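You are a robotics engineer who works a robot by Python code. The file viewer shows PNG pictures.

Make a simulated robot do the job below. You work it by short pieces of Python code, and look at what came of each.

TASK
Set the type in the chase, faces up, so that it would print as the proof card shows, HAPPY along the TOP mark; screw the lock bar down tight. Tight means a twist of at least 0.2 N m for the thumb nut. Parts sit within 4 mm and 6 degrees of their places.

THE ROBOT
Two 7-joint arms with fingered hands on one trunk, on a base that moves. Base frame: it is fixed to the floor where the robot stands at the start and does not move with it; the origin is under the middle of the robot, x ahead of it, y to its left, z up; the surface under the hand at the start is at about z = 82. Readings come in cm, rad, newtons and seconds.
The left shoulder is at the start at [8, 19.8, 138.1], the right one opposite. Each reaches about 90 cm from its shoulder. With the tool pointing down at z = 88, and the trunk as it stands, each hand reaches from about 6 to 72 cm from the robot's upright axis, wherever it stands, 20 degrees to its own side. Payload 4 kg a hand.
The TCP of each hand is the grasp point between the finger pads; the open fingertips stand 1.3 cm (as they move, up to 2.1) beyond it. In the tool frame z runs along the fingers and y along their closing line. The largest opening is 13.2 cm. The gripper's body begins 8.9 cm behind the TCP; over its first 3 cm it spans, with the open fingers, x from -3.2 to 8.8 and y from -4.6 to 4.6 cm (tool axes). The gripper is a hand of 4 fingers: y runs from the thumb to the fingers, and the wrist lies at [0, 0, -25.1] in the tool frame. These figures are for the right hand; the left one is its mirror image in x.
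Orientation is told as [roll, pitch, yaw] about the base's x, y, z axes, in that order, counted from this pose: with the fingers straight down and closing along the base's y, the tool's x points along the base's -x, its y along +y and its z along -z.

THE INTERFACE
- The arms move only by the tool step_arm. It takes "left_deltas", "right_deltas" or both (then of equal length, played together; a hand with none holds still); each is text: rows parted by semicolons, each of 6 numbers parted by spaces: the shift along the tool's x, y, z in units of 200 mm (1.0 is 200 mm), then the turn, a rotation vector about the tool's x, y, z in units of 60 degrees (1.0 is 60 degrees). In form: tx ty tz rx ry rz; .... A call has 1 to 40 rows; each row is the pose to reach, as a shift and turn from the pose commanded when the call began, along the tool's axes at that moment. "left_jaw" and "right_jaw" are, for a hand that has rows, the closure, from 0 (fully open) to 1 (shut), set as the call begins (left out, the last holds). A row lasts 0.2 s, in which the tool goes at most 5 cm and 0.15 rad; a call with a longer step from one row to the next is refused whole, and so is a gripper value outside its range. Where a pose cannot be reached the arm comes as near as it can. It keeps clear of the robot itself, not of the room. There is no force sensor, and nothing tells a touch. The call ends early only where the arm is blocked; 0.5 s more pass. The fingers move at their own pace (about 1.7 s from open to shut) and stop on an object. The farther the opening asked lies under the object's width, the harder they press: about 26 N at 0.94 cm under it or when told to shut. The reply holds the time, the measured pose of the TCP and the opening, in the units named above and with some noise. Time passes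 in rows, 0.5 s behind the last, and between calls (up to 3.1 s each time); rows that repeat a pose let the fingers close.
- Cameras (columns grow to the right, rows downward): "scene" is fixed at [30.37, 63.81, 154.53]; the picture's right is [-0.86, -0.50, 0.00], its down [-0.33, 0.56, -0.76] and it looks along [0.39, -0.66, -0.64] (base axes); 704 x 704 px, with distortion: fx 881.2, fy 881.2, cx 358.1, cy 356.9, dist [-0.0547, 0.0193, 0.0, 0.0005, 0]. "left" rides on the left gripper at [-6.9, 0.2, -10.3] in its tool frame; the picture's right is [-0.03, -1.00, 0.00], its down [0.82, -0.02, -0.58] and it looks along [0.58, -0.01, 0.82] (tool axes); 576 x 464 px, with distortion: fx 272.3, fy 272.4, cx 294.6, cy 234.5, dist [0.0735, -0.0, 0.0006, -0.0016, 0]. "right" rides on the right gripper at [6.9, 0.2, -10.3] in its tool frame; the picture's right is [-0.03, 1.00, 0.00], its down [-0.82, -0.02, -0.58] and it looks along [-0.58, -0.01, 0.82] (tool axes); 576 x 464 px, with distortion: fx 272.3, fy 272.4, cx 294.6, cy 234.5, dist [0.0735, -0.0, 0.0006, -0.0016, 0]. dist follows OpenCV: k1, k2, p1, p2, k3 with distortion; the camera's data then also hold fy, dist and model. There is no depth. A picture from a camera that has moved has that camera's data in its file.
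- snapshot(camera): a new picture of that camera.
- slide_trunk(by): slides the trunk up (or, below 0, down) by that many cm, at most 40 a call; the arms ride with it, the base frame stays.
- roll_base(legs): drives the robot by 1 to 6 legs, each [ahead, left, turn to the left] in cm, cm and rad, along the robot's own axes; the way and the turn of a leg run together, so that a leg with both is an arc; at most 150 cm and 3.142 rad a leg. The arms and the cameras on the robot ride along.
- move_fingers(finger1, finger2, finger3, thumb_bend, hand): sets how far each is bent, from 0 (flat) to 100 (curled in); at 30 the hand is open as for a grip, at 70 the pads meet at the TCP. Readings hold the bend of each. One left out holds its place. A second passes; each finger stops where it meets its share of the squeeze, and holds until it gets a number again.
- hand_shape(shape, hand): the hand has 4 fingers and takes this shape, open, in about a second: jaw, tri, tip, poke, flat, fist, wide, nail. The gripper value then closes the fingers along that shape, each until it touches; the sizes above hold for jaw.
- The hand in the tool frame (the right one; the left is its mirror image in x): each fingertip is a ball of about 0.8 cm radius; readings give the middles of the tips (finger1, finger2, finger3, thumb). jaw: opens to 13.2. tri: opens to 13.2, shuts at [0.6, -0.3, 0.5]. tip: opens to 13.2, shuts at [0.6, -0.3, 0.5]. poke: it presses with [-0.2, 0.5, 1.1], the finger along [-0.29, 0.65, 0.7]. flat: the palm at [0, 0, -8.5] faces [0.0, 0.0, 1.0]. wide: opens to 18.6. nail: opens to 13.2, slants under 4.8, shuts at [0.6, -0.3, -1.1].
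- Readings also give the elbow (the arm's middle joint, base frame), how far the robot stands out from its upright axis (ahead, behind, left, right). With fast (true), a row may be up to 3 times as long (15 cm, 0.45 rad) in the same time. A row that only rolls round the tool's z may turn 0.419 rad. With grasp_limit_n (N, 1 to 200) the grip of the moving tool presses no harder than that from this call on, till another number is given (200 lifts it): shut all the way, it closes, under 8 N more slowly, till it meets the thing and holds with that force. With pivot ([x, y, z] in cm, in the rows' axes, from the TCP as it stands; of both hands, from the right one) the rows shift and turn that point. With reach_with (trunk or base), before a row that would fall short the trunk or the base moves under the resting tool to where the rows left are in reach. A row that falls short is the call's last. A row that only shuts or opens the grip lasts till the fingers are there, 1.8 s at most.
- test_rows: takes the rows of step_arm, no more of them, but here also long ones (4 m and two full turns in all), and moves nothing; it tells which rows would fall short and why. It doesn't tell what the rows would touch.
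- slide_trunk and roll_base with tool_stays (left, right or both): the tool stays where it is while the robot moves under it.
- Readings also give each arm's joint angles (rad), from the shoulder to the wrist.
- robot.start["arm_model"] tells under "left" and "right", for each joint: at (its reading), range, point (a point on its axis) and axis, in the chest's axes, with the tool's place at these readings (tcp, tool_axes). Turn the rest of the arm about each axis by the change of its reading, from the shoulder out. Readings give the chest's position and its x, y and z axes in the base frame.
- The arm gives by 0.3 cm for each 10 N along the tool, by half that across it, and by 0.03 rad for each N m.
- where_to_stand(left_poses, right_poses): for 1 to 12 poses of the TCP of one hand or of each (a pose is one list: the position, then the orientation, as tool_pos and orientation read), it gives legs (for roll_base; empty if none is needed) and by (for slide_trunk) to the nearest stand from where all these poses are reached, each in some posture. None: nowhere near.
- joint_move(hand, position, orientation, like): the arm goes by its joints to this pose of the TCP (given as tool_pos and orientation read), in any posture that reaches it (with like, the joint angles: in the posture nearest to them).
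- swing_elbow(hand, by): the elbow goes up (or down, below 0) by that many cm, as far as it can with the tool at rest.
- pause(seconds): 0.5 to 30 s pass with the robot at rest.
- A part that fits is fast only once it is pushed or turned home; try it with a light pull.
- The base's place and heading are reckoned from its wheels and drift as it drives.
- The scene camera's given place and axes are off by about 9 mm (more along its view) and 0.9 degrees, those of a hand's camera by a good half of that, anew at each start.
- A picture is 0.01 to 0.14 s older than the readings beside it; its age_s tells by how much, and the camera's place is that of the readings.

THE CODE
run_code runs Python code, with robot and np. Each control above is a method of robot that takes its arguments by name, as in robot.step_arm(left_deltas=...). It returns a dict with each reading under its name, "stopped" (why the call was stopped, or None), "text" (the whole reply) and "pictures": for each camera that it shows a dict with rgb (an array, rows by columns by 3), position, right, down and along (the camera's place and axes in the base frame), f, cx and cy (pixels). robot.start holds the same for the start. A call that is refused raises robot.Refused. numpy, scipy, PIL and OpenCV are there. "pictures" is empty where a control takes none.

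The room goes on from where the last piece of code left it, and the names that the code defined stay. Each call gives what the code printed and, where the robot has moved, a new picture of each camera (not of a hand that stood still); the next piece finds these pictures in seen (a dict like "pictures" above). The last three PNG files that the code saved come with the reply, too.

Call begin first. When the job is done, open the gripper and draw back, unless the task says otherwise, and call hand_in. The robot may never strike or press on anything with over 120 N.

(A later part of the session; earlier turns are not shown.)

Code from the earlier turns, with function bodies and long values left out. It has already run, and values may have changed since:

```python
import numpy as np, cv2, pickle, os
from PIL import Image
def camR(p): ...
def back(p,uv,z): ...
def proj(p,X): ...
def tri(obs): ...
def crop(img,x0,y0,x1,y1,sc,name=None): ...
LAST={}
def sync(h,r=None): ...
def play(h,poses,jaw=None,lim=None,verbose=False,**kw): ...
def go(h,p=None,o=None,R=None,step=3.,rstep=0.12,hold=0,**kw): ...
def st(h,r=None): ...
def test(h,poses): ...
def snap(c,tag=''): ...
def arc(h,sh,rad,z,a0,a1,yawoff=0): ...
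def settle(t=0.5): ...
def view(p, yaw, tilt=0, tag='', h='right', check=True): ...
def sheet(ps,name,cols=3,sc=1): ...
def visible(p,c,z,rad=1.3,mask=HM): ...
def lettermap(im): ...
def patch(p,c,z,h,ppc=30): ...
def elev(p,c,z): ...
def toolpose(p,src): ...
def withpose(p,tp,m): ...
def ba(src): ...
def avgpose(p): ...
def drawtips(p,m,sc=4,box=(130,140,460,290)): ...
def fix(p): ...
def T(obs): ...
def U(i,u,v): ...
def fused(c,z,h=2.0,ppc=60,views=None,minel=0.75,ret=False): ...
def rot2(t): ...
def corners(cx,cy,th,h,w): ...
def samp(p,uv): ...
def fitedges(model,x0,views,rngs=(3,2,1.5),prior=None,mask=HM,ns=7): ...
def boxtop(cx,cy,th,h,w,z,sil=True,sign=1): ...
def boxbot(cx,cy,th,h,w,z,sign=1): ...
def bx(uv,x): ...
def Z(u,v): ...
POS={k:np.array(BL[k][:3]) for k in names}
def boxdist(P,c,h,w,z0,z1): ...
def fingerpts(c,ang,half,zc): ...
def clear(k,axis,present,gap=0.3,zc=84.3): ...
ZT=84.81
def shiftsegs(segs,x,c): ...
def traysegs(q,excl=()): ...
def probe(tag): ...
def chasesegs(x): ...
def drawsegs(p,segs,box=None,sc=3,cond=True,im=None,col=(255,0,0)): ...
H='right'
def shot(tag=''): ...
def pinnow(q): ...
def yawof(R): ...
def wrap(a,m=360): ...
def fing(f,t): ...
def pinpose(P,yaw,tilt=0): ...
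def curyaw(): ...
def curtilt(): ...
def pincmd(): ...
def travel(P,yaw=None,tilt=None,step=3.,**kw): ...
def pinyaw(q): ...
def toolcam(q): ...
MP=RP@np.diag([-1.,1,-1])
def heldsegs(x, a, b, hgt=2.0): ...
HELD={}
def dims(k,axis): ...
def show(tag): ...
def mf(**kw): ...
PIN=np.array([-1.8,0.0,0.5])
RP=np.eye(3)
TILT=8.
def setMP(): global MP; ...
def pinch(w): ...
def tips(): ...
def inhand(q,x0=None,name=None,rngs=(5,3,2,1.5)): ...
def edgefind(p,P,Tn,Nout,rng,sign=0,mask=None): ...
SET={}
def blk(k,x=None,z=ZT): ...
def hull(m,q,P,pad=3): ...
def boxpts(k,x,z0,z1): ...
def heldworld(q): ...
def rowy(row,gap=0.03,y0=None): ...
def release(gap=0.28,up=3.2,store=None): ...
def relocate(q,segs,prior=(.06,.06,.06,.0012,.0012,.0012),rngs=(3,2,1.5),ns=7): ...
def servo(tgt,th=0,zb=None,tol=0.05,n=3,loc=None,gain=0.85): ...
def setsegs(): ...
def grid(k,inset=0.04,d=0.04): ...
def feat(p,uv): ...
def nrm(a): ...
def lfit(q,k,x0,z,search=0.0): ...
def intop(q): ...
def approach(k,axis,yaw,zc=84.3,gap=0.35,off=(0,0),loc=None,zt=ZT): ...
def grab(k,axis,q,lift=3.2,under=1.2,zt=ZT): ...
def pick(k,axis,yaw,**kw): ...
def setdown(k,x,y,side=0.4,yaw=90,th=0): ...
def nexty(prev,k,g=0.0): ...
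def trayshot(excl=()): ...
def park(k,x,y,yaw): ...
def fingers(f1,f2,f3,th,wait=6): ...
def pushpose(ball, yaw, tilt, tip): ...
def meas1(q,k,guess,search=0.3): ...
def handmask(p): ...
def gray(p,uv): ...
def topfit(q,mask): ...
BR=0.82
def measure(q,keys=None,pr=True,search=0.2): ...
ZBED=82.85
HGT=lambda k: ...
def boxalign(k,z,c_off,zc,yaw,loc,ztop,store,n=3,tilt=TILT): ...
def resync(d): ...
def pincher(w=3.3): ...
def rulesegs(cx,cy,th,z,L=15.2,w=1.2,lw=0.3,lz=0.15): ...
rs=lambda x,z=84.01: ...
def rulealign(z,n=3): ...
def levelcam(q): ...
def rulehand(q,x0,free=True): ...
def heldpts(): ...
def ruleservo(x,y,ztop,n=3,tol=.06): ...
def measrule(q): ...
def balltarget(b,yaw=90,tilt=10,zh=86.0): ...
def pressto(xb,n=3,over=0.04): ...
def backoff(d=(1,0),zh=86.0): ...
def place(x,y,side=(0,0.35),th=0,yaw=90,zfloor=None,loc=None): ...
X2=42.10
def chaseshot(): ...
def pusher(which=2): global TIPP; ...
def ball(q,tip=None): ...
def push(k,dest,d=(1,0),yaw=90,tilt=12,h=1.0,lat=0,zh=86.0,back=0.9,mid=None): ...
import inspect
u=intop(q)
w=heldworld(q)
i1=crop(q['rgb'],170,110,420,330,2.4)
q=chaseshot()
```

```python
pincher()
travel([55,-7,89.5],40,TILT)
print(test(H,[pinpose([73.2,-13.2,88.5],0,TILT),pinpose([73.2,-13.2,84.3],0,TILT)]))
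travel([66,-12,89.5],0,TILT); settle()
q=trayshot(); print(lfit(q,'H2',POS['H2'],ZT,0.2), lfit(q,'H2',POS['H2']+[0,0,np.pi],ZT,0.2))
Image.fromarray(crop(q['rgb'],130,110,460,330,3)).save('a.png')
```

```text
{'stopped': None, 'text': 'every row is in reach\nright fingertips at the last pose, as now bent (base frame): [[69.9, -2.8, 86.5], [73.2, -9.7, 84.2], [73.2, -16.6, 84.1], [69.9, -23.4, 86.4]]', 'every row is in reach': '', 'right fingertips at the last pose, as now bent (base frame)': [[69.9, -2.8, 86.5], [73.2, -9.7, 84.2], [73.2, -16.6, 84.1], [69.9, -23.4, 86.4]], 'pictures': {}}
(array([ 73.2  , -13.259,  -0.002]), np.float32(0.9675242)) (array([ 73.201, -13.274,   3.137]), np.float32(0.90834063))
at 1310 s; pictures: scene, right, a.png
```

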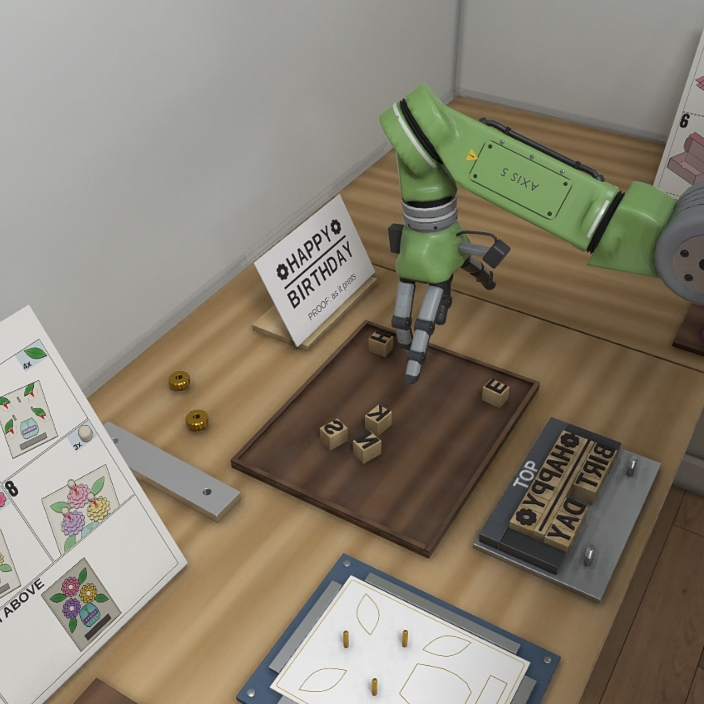

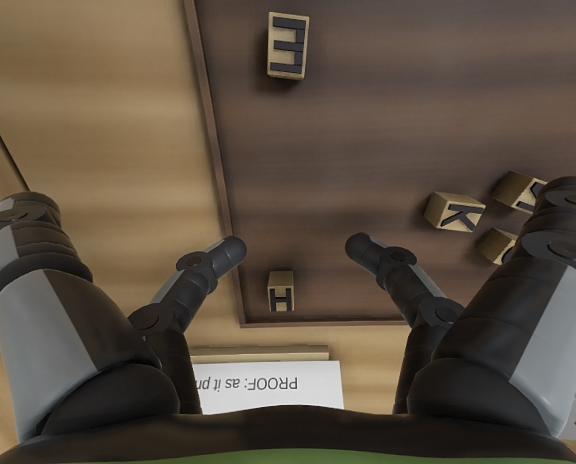

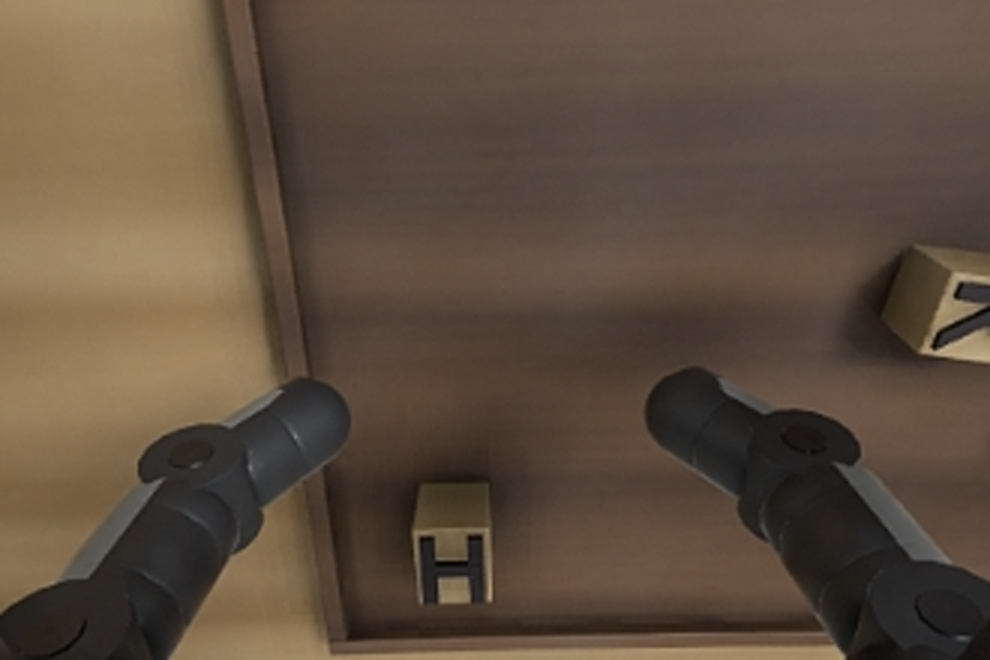

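```python
ims=pick('H2','w',0)
ims+=park('H2',62,-6.5,0)
sheet(ims,'a.png',cols=2)
```

```text
gap 3.08 mid -0.01 z 0.49 0.55 | spread [10.28 -1.31] [-9.97 -1.09]
 z 86.1 e [ 0.03 -0.22  0.24] yaw 0.3 blk moved [ 0.02 -0.02] 0.08 34 0.98
 z 86.1 e [ 0.03 -0.09 -0.04] yaw 0.3 blk moved [ 0.02 -0.02] 0.13 34 0.98
 z 86.1 e [-0.07 -0.01  0.06] yaw 0.3 blk moved [ 0.02 -0.  ] 0.07 34 0.97
 z 84.3 e [-0.05  0.03 -0.05] yaw 0.2 blk moved [ 0.02 -0.01] 0.19 33 0.97
 closed gap 1.64 mid 0.07 z 0.56 0.64 | spread [10.28 -1.31] [-10.31  -1.27]
 in hand [-0.03  0.1   0.38] deg [-0.5 -0.1 -0. ] 0.19 66
 letter (array([0.  , 0.08, 0.59]), np.float32(0.97))
 lifted gap 1.64 mid 0.07 z 0.56 0.64 | spread [10.28 -1.31] [-10.31  -1.27] (array([-0.  ,  0.08,  0.64]), np.float32(0.98))
  servo e [ 0.   -0.19  0.05] yaw -0.6 vis-cmd [-0.01  0.1  -0.05] 0.19 34 held [0.01 0.09 0.54] 0.95
 down [62.093 -6.286 82.762]
 open gap 2.61 mid 0.00 z 0.65 0.51 | spread [10.28 -1.31] [-10.38  -1.39]
 parked H2 [62.04  -6.298] 0.3329427509282621 0.9640381
at 1330 s; pictures: scene, right, a.png
```

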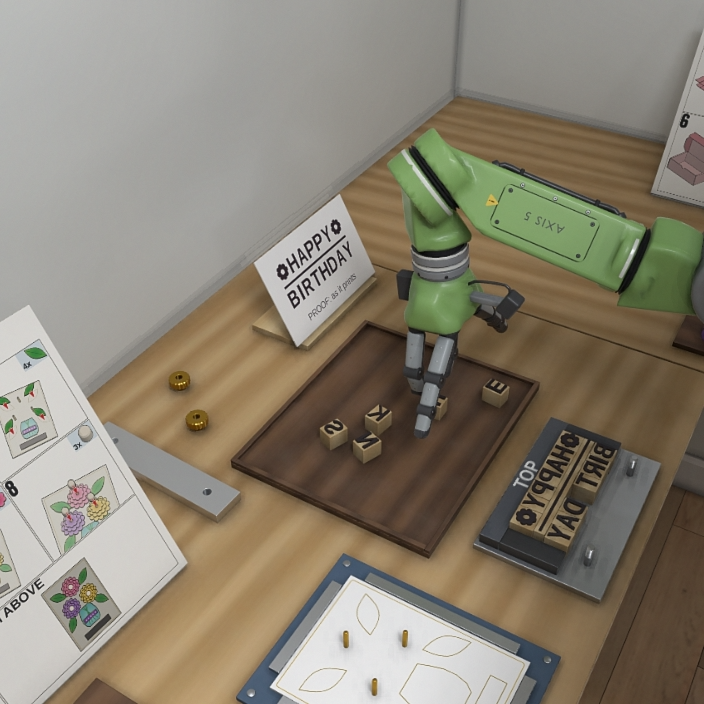

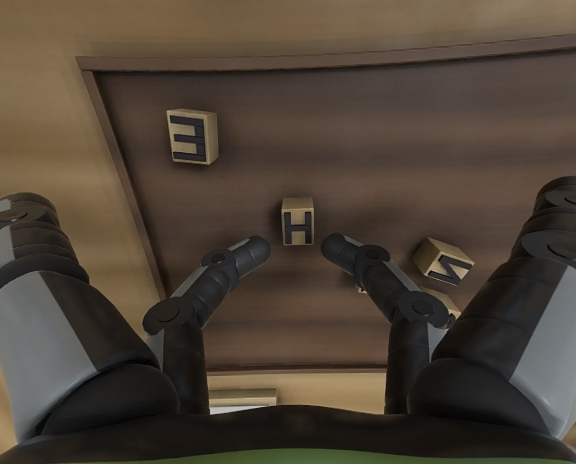

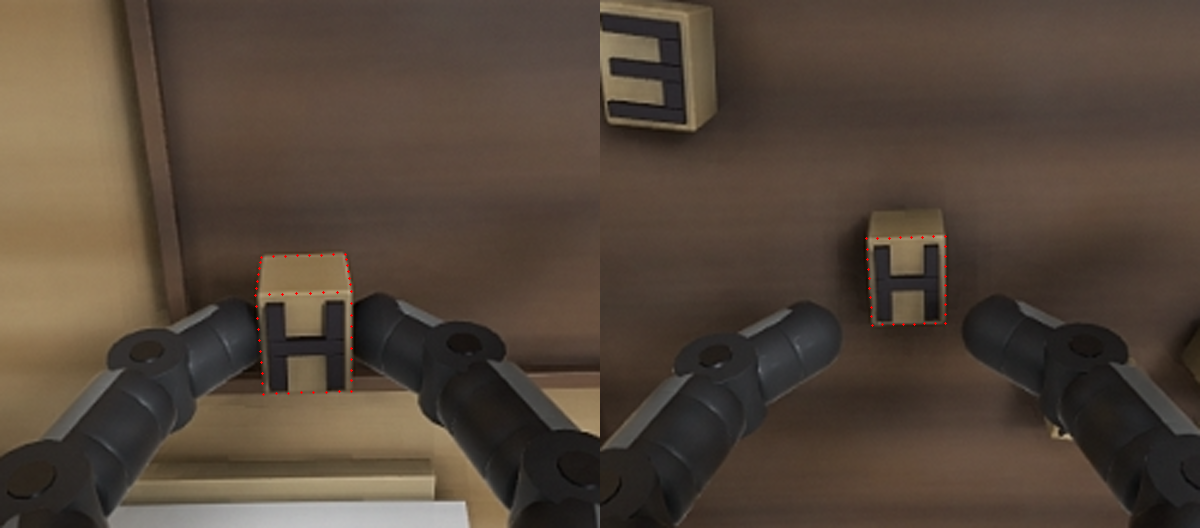

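```python
ims=pick('H2','w',180.3,off=(-.5,0))
print(HELD['up'],HELD['x'])
yc=(SET['T'][1]+SET['D'][1])/2; print(yc)
q=place(39.05,yc,side=(0,0),yaw=180) if False else None
zoff=2.0-HELD['x'][2]
travel([*pincmd()[:2],88.5]); travel([38.7,yc,88.5],180); travel([38.7,yc,ZBED+2.6+zoff],step=1.5); settle()
servo([39.2,yc],0,ZBED+2.6,tol=.1,n=2)
travel(pincmd()+[0,0,-2.4],step=.4); settle()
q,e=servo([39.3,yc],0,ZBED+.15,tol=.05,n=4)
measure(q,['T','D'])
Image.fromarray(crop(q['rgb'],220,150,370,290,6)).save('a.png')
```

```text
gap 2.93 mid -0.01 z 0.52 0.55 | spread [10.28 -1.31] [-10.31  -1.4 ]
 z 86.1 e [-0.09  0.03  0.06] yaw -0.4 blk moved [-0.01 -0.01] 0.27 104 0.96
 z 86.1 e [-0.06 -0.02  0.02] yaw -0.4 blk moved [-0.   -0.02] 0.24 107 0.96
 z 84.3 e [-0.05 -0.1  -0.02] yaw -0.4 blk moved [-0.   -0.01] 0.17 75 0.95
 z 84.3 e [-0.03 -0.06  0.02] yaw -0.3 blk moved [-0.01 -0.01] 0.18 78 0.94
 closed gap 1.72 mid 0.02 z 0.57 0.55 | spread [10.28 -1.31] [-10.31  -1.4 ]
 in hand [-0.48  0.06  0.54] deg [1.  0.1 0.2] 0.16 66
 letter (array([-0.4 ,  0.07,  0.11]), np.float32(0.94))
 lifted gap 1.72 mid 0.02 z 0.57 0.55 | spread [10.28 -1.31] [-10.31  -1.4 ] (array([-0.41,  0.07,  0.14]), np.float32(0.94))
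179.73798201967253 [-0.411  0.074  0.448  0.     0.     0.002]
-0.7894154010457701
  servo e [0.07 0.19 0.22] yaw 0.6 vis-cmd [ 0.04 -0.13 -0.22] 0.22 112 held [-0.39  0.07 -0.77] 0.89
  servo e [ 0.05  0.03 -0.07] yaw 0.5 vis-cmd [ 0.   -0.13 -0.12] 0.27 112 held [-0.39  0.07 -0.77] 0.89
  servo e [ 0.1  -0.07 -0.21] yaw -0.1 vis-cmd [ 0.09 -0.03 -0.03] 0.14 87 held [-0.35  0.07 -0.23] 0.94
  servo e [ 0.   -0.07 -0.05] yaw -0.1 vis-cmd [ 0.1   0.02 -0.01] 0.19 85 held [-0.35  0.07 -0.22] 0.93
  servo e [-0.   -0.05  0.01] yaw -0.1 vis-cmd [ 0.1   0.06 -0.03] 0.18 89 held [-0.35  0.07 -0.19] 0.93
  servo e [0.   0.01 0.03] yaw -0.1 vis-cmd [ 0.1   0.05 -0.06] 0.19 92 held [-0.36  0.07 -0.22] 0.93
   T [42.07 -2.88] -0.2 d [0.01 0.01] ncc 0.96
   D [42.11  1.32] -1.3 d [-0.    0.01] ncc 0.98
at 1352 s; pictures: scene, right, a.png
```

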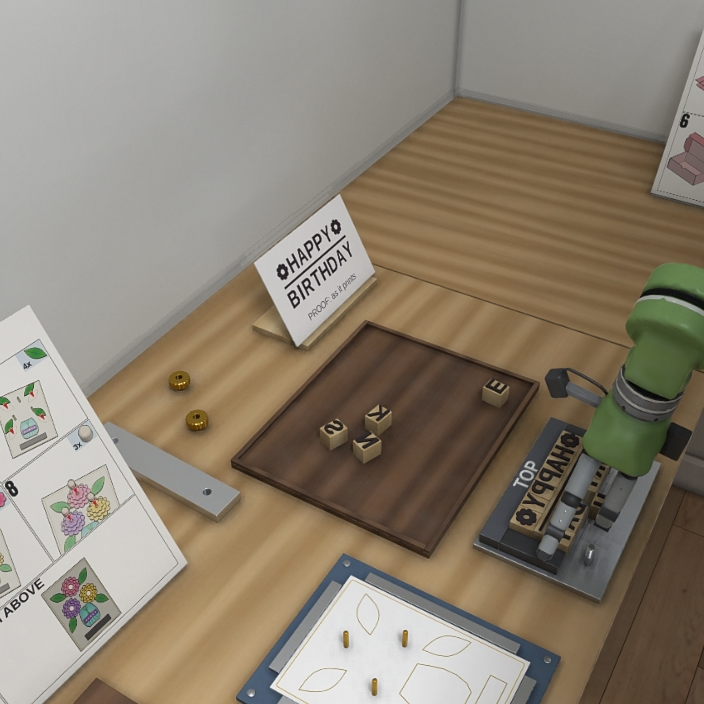

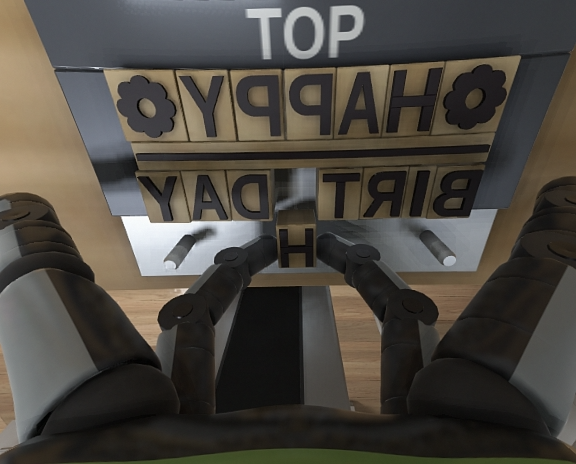

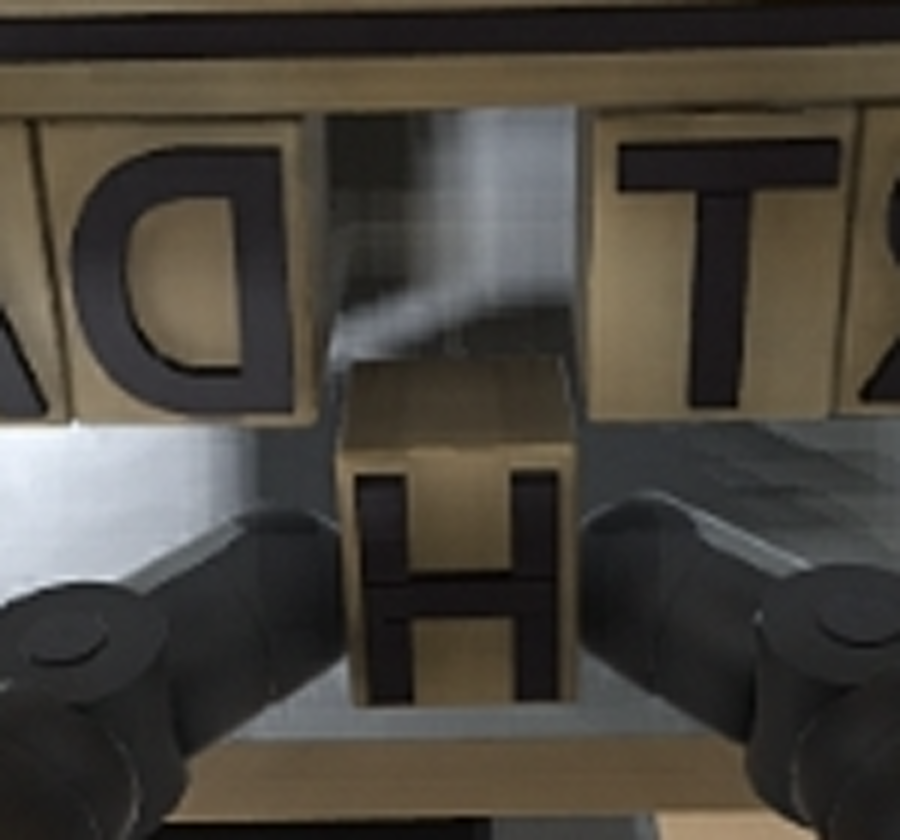

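```python
travel(pincmd()+[0.35,0.03,0],step=.08); settle()
q=chaseshot(); u=intop(q); w=heldworld(q); print(np.round(w[0],2),round(w[2],1),*u); i1=crop(q['rgb'],220,150,370,290,4)
travel(pincmd()+[0.35,np.clip(yc+.03-w[0][1],-.05,.05),0],step=.08); settle()
q=chaseshot(); u=intop(q); w=heldworld(q); print(np.round(w[0],2),round(w[2],1),*u); 
travel(pincmd()+[0,0,ZBED-.1-w[0][2]],step=.08); settle()
q=chaseshot(); u=intop(q); w=heldworld(q); print(np.round(w[0],2),round(w[2],1),*u); HELD['q']=q; measure(q,['T','D'])
sheet([i1,crop(q['rgb'],220,150,370,290,4)],'a.png',cols=2)
```

```text
[39.5  -0.77 82.94] 0.2 [-0.36  0.07 -0.2 ] 0.93
[39.93 -0.76 82.93] 0.0 [-0.36  0.07 -0.17] 0.93
[39.95 -0.72 82.8 ] 0.1 [-0.36  0.07 -0.15] 0.93
   T [42.08 -2.88] 0.0 d [0.01 0.  ] ncc 0.94
   D [42.11  1.33] -1.7 d [-0.    0.01] ncc 0.97
at 1357 s; pictures: scene, right, a.png
```

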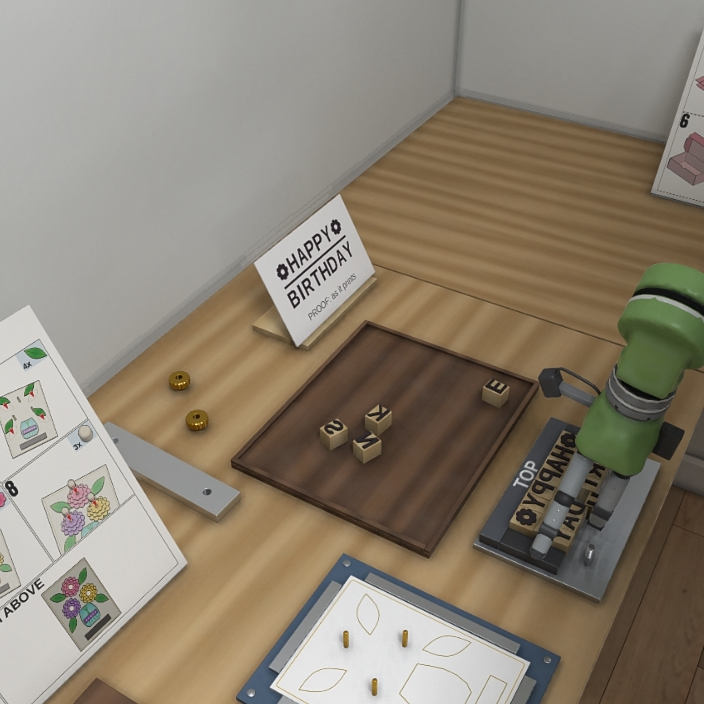

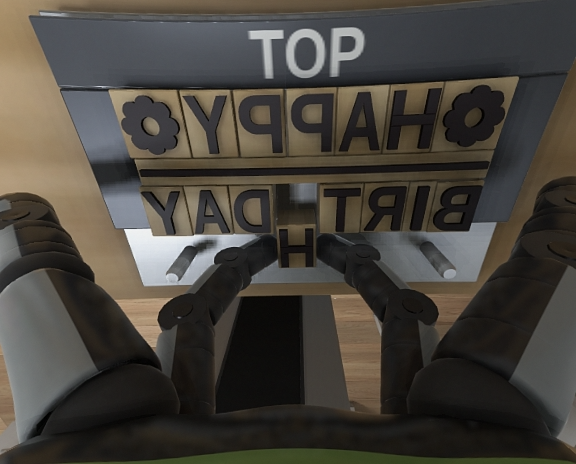

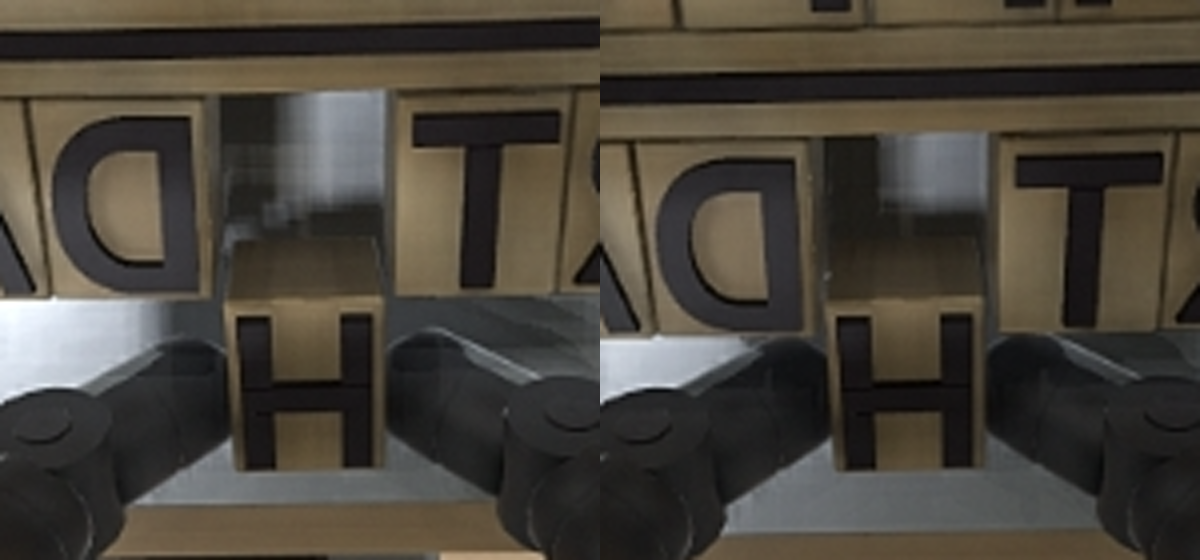

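```python
release(gap=.15)
q=chaseshot(); measure(q,['T','H2','D']); i1=crop(q['rgb'],170,110,420,330,2.4)
pusher(2)
travel([41,-1,88.5],90,10)
im=push('H2',X2,tilt=10,h=1.2,lat=0.03,mid=0.9)
q=chaseshot(); measure(q)
sheet([i1,crop(q['rgb'],170,110,420,330,2.4)],'a.png',cols=2)
```

```text
open gap 2.43 mid 0.03 z 0.56 0.53 | spread [10.28 -1.31] [-10.31  -1.4 ]
   T [42.07 -2.86] -0.4 d [-0.    0.01] ncc 0.96
   H2 [40.04 -0.73] 0.2 d [0.09 0.  ] ncc 0.96
   D [42.12  1.32] -2.1 d [ 0.01 -0.01] ncc 0.97
[-1.71  3.39  0.54] [-1.78  2.26 -4.43]
  mid H2 [40.87 -0.75] -1.5 ncc 0.91 lat 0.02 gap 0.77 z 1.28
  push H2 [41.76 -0.85] -0.7 ncc 0.93 rem 0.34 ball rem 0.27 lat 0.01 z 1.19
  push H2 [42.09 -0.82] -0.8 ncc 0.87 rem 0.01 ball rem 0.03 lat 0.08 z 1.2
  after H2 [42.06 -0.82] -0.8 0.93
   F1 [45.82 -7.74] 0.8 d [-0.02  0.  ] ncc 0.96
   H1 [45.83 -5.46] 0.2 d [-0.01  0.  ] ncc 0.98
   A1 [45.83 -3.47] 0.3 d [-0.01  0.  ] ncc 0.99
   P2 [45.85 -1.48] 0.7 d [ 0.01 -0.01] ncc 0.98
   P1 [45.84  0.59] 0.5 d [0.01 0.01] ncc 0.97
   B [42.02 -8.09] 0.2 d [ 0.02 -0.  ] ncc 0.97
   I [42.08 -6.47] 0.3 d [ 0.03 -0.01] ncc 0.93
   R [42.09 -4.88] -0.2 d [ 0.02 -0.02] ncc 0.93
   T [42.05 -2.9 ] 0.1 d [-0.02 -0.03] ncc 0.97
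   D [42.1  1.3] -1.2 d [-0.01 -0.01] ncc 0.95
   H2 [42.07 -0.82] -0.8 d [ 0. -0.] ncc 0.93
at 1386 s; pictures: scene, right, a.png
```

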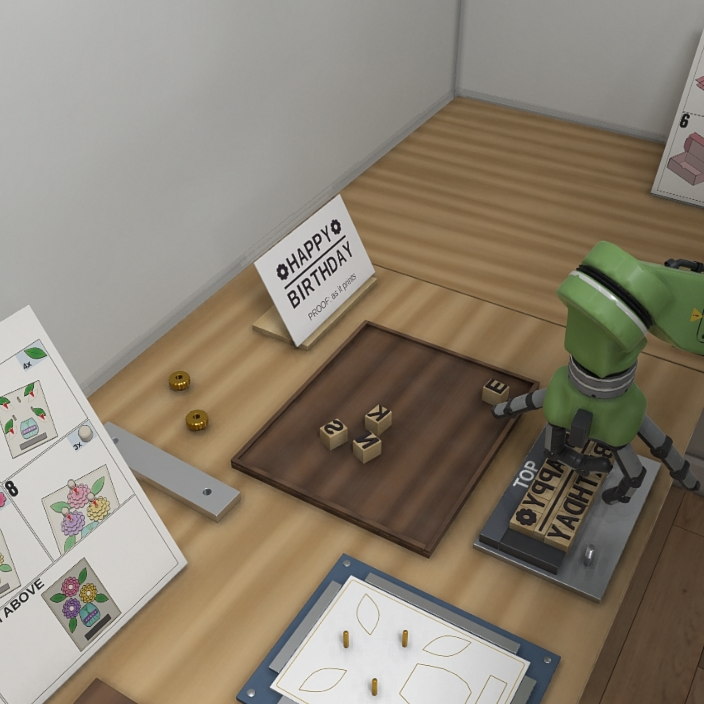

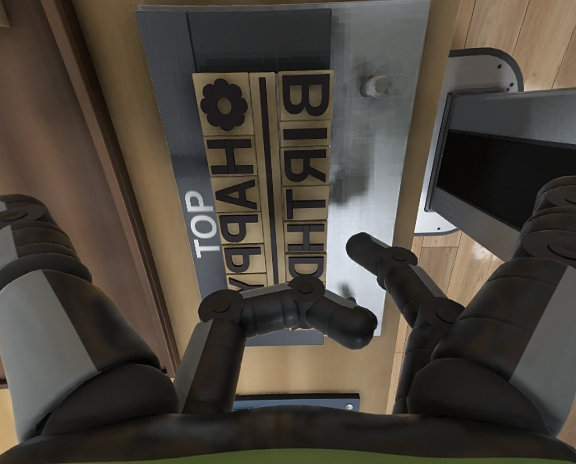

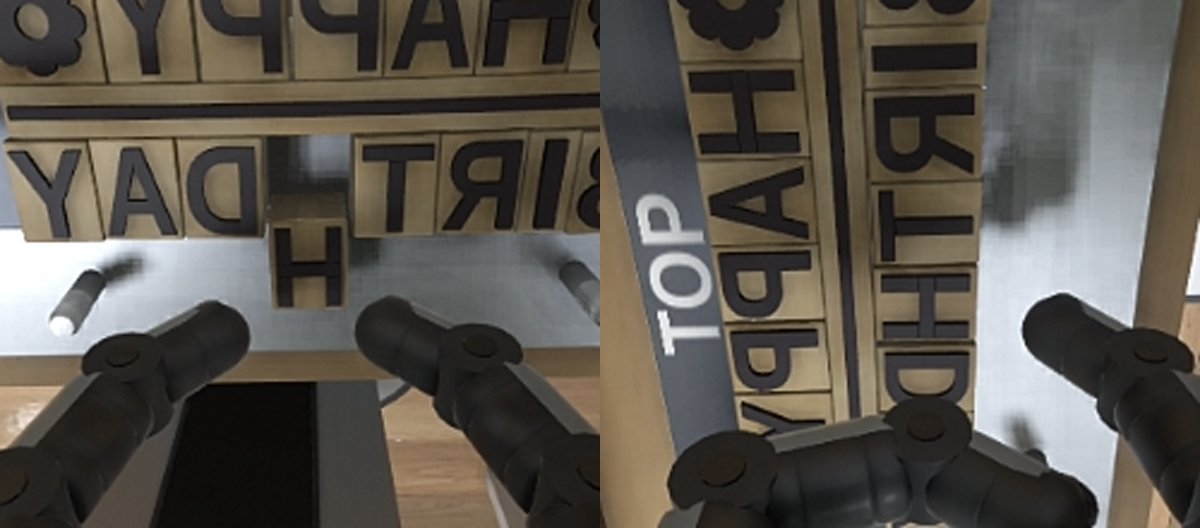

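```python
XB=X2-1.24-BR
for y in (-0.82,-2.88):
    balltarget([XB-.4,y,ZBED+1.2],90,10); q=pressto(XB+.06,n=3); backoff()
balltarget([XB-.35,-7.35,ZBED+1.2],55,10); q=pressto(XB+.05,n=3); i1=crop(q['rgb'],250,150,450,330,3)
travel(pincmd()+[-.25,.25,0],step=.1); travel([*pincmd()[:2],87],step=.8); settle()
travel([41,-2,89],90,10); settle()
q=chaseshot(); measure(q)
Image.fromarray(i1).save('a.png')
```

```text
ball [39.62 -0.78 84.  ] rem 0.48
  ball [40.1  -0.75 84.04] rem -0.0
  ball [39.67 -2.86 84.08] rem 0.43
  ball [40.18 -2.83 84.02] rem -0.08
  ball [39.69 -7.22 84.07] rem 0.4
  ball [40.1  -7.13 84.15] rem -0.01
   F1 [45.83 -7.74] 0.5 d [0.01 0.  ] ncc 0.97
   H1 [45.83 -5.46] 0.2 d [-0.  0.] ncc 0.98
   A1 [45.83 -3.47] 0.4 d [-0.  0.] ncc 0.98
   P2 [45.84 -1.48] 1.1 d [-0.    0.01] ncc 0.97
   P1 [45.84  0.58] 0.2 d [-0.   -0.01] ncc 0.97
   B [42.11 -8.09] 0.3 d [0.09 0.  ] ncc 0.98
   I [42.13 -6.46] 0.1 d [0.05 0.01] ncc 0.96
   R [42.1  -4.88] -0.3 d [0. 0.] ncc 0.96
   T [42.1  -2.86] 0.2 d [0.05 0.04] ncc 0.98
   D [42.12  1.3 ] -1.8 d [ 0.02 -0.01] ncc 0.94
   H2 [42.09 -0.78] 0.7 d [0.03 0.04] ncc 0.92
at 1413 s; pictures: scene, right, a.png
```

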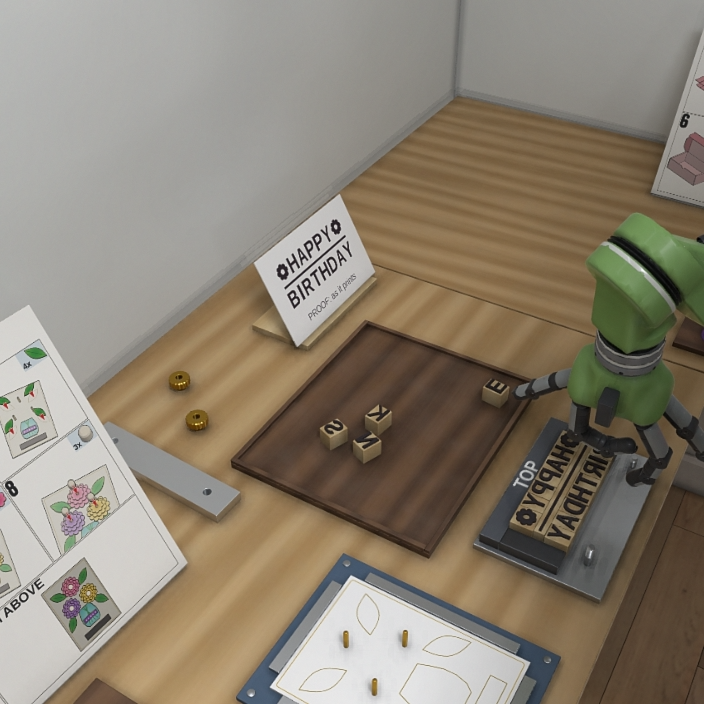

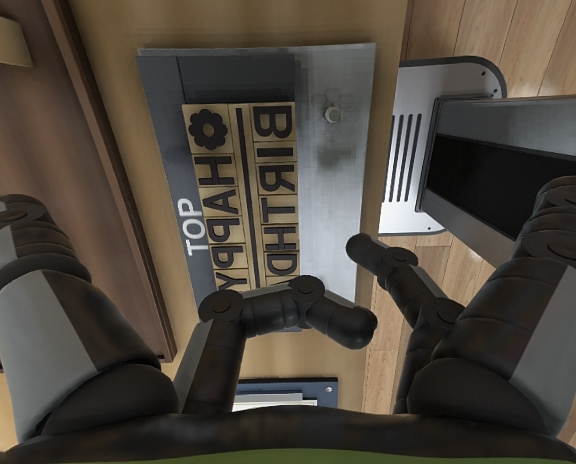

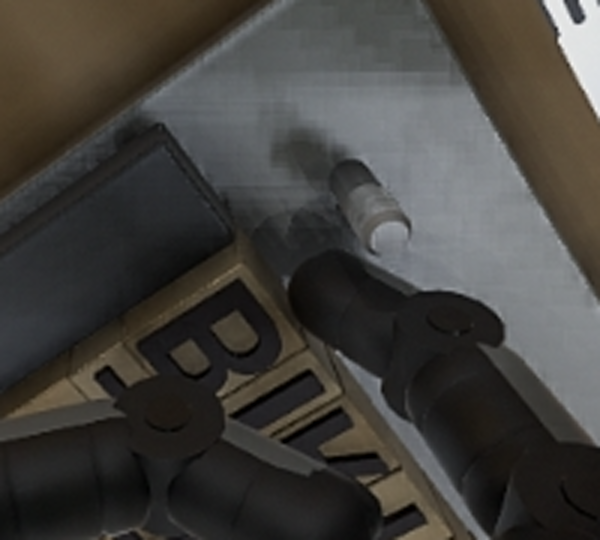

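```python
pincher()
travel([43,-1.4,92],180,TILT); settle()
q=chaseshot(); measure(q); measrule(q)
Image.fromarray(crop(q['rgb'],130,80,460,300,3.5)).save('a.png')
print(LAST['r']['text'])
```

```text
F1 [45.85 -7.75] 0.0 d [ 0.02 -0.01] ncc 0.98
   H1 [45.85 -5.47] 0.1 d [ 0.02 -0.01] ncc 0.99
   A1 [45.84 -3.47] 0.5 d [ 0.01 -0.  ] ncc 0.97
   P2 [45.83 -1.47] 0.4 d [-0.01  0.01] ncc 0.98
   P1 [45.83  0.58] 0.0 d [-0.01  0.  ] ncc 0.99
   Y2 [45.84  2.64] 0.0 d [-0.  0.] ncc 0.98
   F2 [45.83  4.98] -0.1 d [-0.02  0.01] ncc 0.97
   B [42.11 -8.1 ] 0.1 d [ 0.   -0.01] ncc 0.95
   Y1 [42.08  5.34] 0.8 d [-0.   -0.02] ncc 0.96
   I [42.11 -6.47] 0.8 d [-0.03 -0.01] ncc 0.96
   R [42.1  -4.87] 0.0 d [0.01 0.01] ncc 0.95
   T [42.11 -2.85] -0.0 d [0.01 0.01] ncc 0.98
   A2 [42.09  3.32] -0.2 d [-0.  0.] ncc 0.97
   D [42.1   1.31] -1.8 d [-0.02  0.01] ncc 0.97
   H2 [42.08 -0.77] -0.2 d [-0.01  0.01] ncc 0.92
 rule [43.98 -1.46] -0.01 0.24 114
t: 1420.9
left_tool_pos: [23.64, 65.68, 102.88]
left_orientation: [0.002, 0.004, 1.488]
left_width: 13.2
left_shape: jaw
left_bend: [30.0, 30.0, 30.0, 30.0]
left_fingertips: [[-1.86, 7.35, 0.54], [1.83, 7.42, 0.51], [1.86, -7.42, 0.45], [-1.79, -7.4, 0.51]]
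left_joint angles: [1.484, -0.344, 1.449, 0.887, 2.037, 2.646, -2.67]
left_elbow: [21.09, 36.5, 118.77]
right_tool_pos: [44.68, -1.32, 92.75]
right_orientation: [-0.003, 0.137, -3.141]
right_width: 18.85
right_shape: fingers
right_bend: [0.0, 54.0, 54.0, 20.0]
right_fingertips: [[1.8, 10.28, -1.31], [-1.84, 3.55, 0.48], [-1.81, -3.37, 0.44], [1.78, -10.06, -1.18]]
right_joint angles: [-0.529, -0.724, 0.859, 1.791, 2.255, 2.267, -1.883]
right_elbow: [15.56, -16.68, 110.11]
trunk travel left (down, up): [-80.1, 3.9]
robot x, y, heading: [12.24, 5.82, -0.0]
stands out: [40.3, 27.5, 69.5, 33.1]
chest position: [12.09, 6.07, 139.18]
chest axes: [[1.0, -0.0001, -0.0005], [0.0001, 1.0, -0.0011], [0.0005, 0.0011, 1.0]]
at 1421 s; pictures: scene, right, a.png
```

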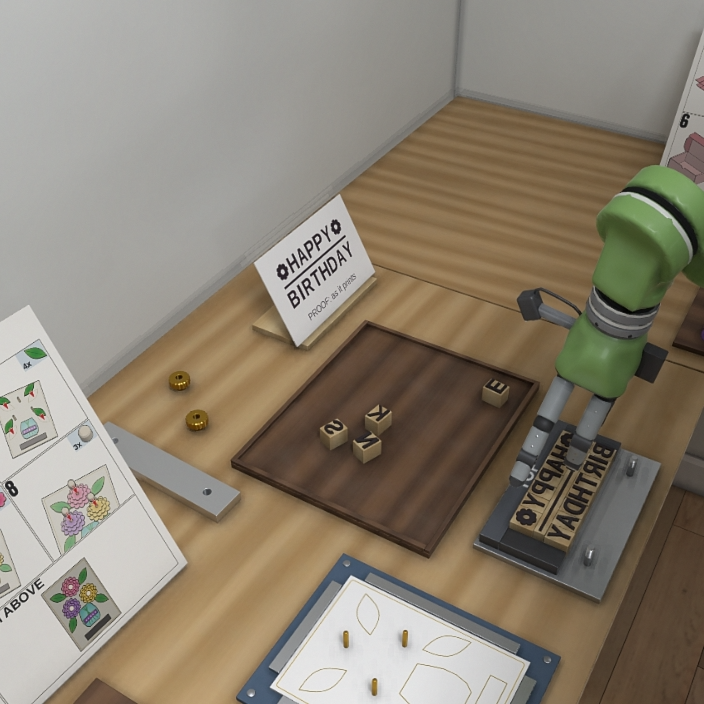

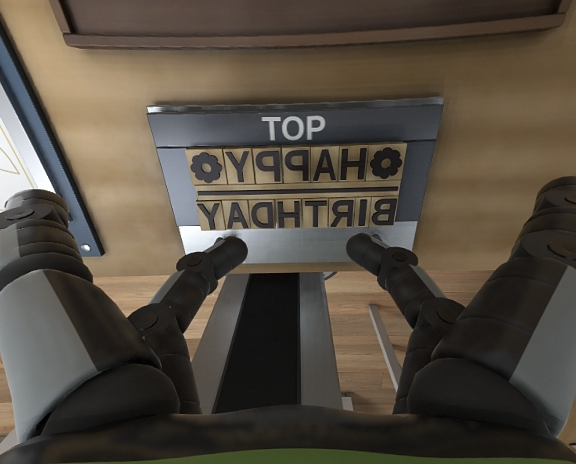

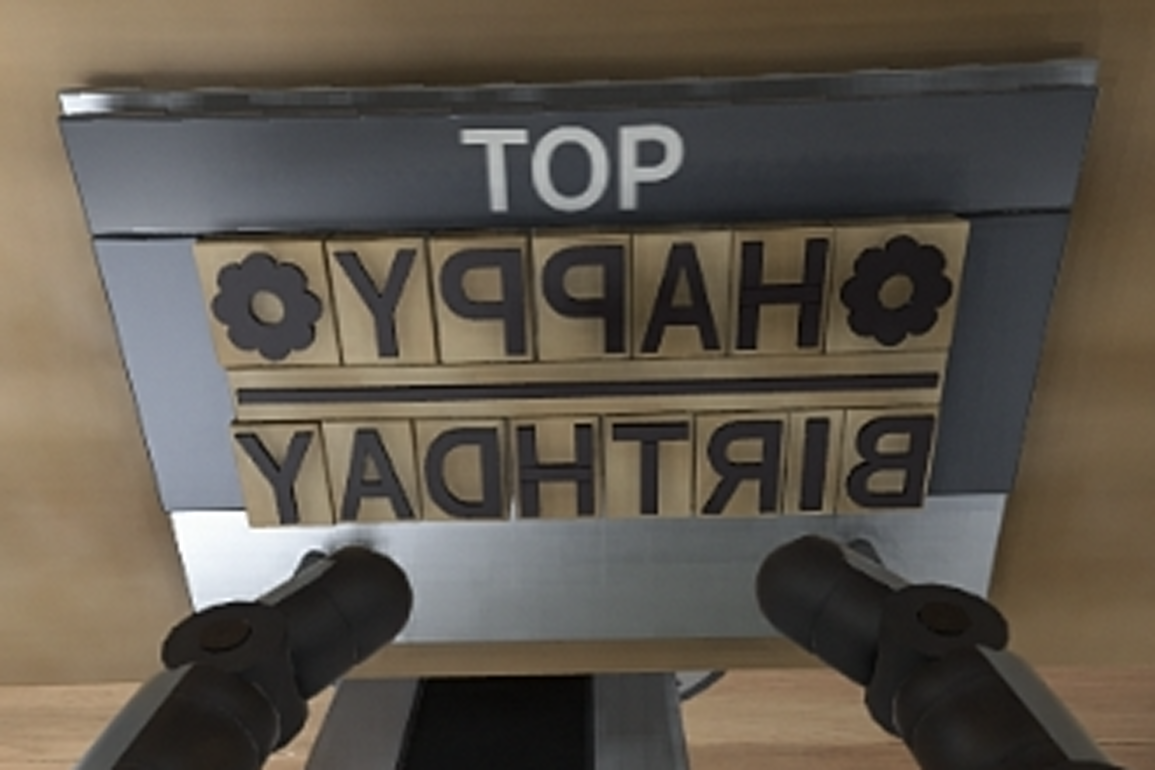

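```python
def ray(p,uv):
    X=back(p,uv,0.0); X=np.array(X).reshape(-1)[:3]; d=X-p['position']; return d/np.linalg.norm(d)
c=q['position']; print(c)
ts=[]
for uv in [(249,275),(220,408),(299,275),(301,405),(228,275),(321,275),(340,395)]:
    d=ray(q,uv); ts.append(d[1]/-d[0]); print(uv,np.round(d,3),round(ts[-1],3))
for a,b in((0,2),(1,3),(4,5)):
    D=2*(5.9-c[1])/(ts[a]+ts[b]); print('col x',c[0]-D,'half width',D*(ts[a]-ts[b])/2)
print('table edge',back(q,(275,273),82))
poses=[[84.4,17.5,83,0,0,0],[85.8,9.5,83,0,0,0],[92.2,4.9,83,0,0,0],[84.4,17.5,92,0,0,0],[92.2,4.9,90,0,0,0]]
try: print(robot.where_to_stand(right_poses=poses)['text'])
except Exception as e: print(e)
try: print(robot.where_to_stand(right_poses=poses+[[38.7,-1.4,85,0,0,1.57],[38.7,-8.4,85,0,0,1.57],[38.7,5.7,85,0,0,1.57]])['text'])
except Exception as e: print(e)
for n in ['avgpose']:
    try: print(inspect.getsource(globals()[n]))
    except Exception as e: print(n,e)
print(MP,RP,PIN)
```

```text
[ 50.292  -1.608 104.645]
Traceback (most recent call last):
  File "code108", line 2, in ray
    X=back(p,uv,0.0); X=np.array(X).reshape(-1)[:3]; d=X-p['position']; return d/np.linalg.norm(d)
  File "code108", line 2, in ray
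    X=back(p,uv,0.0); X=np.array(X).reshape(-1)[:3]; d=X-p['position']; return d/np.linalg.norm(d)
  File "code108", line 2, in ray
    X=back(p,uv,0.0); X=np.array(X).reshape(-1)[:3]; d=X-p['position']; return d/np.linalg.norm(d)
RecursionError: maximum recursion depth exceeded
at 1421 s; pictures: none, as the robot has not moved
```

```python
import dis,types
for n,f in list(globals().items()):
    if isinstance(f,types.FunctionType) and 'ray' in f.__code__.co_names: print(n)
dis.dis(back); dis.dis(tri)
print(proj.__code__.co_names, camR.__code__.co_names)
dis.dis(proj)
```

```text
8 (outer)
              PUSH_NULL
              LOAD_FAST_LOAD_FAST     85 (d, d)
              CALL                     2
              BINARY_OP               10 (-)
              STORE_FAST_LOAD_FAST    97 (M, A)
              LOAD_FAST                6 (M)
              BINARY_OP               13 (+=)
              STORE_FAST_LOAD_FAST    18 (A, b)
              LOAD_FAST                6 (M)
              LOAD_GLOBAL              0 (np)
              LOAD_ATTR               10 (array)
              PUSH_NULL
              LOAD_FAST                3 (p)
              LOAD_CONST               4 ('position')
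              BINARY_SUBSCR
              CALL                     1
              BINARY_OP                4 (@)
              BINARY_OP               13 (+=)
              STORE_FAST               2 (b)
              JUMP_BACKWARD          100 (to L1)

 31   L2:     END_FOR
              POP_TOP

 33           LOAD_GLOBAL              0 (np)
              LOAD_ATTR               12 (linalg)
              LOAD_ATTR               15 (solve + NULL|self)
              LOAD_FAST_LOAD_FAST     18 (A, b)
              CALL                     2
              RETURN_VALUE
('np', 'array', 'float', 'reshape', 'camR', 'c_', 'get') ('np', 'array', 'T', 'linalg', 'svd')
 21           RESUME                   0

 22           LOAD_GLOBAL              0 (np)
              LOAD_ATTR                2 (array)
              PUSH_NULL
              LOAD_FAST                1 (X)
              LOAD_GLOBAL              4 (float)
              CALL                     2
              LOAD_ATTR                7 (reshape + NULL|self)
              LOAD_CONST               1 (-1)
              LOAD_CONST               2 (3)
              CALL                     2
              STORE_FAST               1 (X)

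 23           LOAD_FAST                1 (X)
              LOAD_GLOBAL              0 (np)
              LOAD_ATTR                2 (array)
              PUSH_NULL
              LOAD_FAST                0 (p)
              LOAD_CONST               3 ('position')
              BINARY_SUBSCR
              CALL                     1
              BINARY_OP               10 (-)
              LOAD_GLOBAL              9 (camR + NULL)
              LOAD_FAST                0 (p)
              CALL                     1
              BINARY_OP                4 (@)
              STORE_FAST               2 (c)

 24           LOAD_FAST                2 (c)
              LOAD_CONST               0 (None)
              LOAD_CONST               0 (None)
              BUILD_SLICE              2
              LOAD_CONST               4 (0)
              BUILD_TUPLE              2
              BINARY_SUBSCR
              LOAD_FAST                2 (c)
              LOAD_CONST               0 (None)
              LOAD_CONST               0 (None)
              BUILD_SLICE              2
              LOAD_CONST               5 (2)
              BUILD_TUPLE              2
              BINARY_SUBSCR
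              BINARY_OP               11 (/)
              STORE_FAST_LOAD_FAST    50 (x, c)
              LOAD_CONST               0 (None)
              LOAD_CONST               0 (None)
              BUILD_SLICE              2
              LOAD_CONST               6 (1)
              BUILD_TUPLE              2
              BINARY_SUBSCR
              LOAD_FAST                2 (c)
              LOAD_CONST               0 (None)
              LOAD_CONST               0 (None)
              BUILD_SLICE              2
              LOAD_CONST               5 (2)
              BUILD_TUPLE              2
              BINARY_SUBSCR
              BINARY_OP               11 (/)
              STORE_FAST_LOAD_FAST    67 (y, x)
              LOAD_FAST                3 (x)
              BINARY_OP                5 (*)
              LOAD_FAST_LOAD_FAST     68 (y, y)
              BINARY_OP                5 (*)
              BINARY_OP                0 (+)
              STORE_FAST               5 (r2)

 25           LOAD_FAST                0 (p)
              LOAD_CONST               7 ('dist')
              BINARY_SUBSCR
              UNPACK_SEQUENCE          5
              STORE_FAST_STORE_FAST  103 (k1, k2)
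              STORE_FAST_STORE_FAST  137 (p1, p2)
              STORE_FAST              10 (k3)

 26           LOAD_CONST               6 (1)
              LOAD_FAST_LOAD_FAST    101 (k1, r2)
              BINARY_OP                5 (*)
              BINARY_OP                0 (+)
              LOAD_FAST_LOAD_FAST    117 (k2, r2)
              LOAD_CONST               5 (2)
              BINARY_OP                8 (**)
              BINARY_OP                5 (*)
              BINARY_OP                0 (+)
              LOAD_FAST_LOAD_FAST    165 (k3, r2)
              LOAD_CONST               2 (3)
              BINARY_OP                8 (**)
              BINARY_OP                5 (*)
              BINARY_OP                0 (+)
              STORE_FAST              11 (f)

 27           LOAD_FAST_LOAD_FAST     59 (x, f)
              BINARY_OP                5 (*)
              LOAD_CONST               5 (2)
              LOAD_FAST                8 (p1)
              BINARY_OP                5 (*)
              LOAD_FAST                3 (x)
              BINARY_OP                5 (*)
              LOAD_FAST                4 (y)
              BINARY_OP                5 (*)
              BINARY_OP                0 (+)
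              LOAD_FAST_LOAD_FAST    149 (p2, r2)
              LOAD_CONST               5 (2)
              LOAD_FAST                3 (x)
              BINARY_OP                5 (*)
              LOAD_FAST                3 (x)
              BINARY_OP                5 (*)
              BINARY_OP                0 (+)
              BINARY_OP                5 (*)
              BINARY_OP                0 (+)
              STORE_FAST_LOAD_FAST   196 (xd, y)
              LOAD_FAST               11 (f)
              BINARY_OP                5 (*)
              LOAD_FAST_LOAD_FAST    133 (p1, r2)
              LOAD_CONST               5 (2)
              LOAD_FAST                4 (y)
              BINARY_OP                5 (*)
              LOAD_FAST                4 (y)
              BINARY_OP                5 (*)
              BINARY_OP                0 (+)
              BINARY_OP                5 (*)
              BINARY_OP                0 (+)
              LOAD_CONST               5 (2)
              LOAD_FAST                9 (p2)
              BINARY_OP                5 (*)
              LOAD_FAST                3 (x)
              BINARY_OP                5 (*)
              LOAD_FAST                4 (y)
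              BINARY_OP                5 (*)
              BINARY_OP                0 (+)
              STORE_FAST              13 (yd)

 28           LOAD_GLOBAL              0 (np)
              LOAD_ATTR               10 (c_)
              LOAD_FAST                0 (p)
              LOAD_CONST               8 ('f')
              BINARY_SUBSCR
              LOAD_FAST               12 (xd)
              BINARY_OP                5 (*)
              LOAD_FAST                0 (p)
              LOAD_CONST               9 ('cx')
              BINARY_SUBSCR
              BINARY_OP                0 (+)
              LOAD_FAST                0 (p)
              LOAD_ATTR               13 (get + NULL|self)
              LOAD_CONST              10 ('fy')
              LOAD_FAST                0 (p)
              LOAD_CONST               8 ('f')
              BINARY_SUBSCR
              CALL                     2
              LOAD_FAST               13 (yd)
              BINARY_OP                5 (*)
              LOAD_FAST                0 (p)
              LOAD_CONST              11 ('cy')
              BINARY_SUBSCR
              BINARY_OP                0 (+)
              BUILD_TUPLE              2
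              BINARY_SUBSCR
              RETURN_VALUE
at 1421 s; pictures: none, as the robot has not moved
```

```python
def ray(p,uv):
    uv=np.array(uv,float); one=uv.ndim==1
    K=np.array([[p['f'],0,p['cx']],[0,p.get('fy',p['f']),p['cy']],[0,0,1.]])
    xy=cv2.undistortPointsIter(uv.reshape(-1,1,2),K,np.array(p['dist'],float),None,None,(3,50,1e-9)).reshape(-1,2)
    d=np.c_[xy,np.ones(len(xy))]@camR(p).T; d/=np.linalg.norm(d,axis=1)[:,None]
    return d[0] if one else d
def back(p,uv,z):
    d=ray(p,uv); c=np.array(p['position'],float); return c+d*((z-c[2])/d[...,2:3])
def tri(obs):
    A=np.zeros((3,3)); b=np.zeros(3)
    for p,uv in obs:
        d=ray(p,uv); M=np.eye(3)-np.outer(d,d); A+=M; b+=M@np.array(p['position'])
    return np.linalg.solve(A,b)
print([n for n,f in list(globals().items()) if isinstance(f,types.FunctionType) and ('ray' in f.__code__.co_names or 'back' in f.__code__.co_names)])
print(proj(q,back(q,(50,60),82)))
c=q['position']; ts=[]
for uv in [(249,275),(220,408),(299,275),(301,405),(228,275),(321,275),(340,395)]:
    d=ray(q,uv); ts.append(d[1]/-d[0]); print(uv,np.round(d,3),round(ts[-1],3))
for a,b in((0,2),(1,3),(4,5)):
    D=2*(5.9-c[1])/(ts[a]+ts[b]); print('col x',c[0]-D,'half width',D*(ts[a]-ts[b])/2)
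print('table edge',back(q,(275,273),82))
poses=[[84.4,17.5,83,0,0,0],[85.8,9.5,83,0,0,0],[92.2,4.9,83,0,0,0],[84.4,17.5,92,0,0,0],[92.2,4.9,90,0,0,0]]
try: print(robot.where_to_stand(right_poses=poses)['text'])
except Exception as e: print(e)
try: print(robot.where_to_stand(right_poses=poses+[[38.7,-1.4,85,0,0,1.57],[38.7,-8.4,85,0,0,1.57],[38.7,5.7,85,0,0,1.57]])['text'])
except Exception as e: print(e)
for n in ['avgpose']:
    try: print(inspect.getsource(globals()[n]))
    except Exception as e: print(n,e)
print(MP,RP,PIN)
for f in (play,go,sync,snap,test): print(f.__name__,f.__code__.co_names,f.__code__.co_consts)
```

```text
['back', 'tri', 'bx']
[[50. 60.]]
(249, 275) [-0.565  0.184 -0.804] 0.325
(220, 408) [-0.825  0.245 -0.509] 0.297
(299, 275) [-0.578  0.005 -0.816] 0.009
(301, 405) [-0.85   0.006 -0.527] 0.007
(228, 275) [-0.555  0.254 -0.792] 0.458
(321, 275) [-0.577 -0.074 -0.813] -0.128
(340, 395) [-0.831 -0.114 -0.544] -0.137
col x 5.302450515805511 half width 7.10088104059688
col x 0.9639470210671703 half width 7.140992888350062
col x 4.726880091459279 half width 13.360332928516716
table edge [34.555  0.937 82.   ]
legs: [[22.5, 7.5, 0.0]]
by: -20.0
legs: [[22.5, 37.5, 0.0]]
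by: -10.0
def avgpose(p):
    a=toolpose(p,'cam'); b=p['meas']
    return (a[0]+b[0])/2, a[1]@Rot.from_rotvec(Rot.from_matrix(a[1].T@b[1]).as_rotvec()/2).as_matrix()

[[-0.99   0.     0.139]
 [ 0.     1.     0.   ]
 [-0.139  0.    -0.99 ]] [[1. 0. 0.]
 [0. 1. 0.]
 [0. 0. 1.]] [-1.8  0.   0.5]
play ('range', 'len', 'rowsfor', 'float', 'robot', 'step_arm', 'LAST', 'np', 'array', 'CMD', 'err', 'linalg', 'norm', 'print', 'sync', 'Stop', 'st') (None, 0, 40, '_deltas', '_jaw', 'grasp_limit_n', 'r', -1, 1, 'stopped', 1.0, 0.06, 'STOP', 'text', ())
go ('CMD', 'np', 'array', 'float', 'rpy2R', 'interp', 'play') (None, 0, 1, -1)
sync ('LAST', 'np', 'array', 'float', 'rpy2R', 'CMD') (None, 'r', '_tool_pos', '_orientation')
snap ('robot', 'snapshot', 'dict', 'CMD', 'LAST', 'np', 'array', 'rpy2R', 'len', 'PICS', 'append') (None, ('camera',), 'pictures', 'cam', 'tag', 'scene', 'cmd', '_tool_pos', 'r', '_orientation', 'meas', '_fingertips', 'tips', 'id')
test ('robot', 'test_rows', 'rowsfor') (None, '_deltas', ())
at 1421 s; pictures: scene
```

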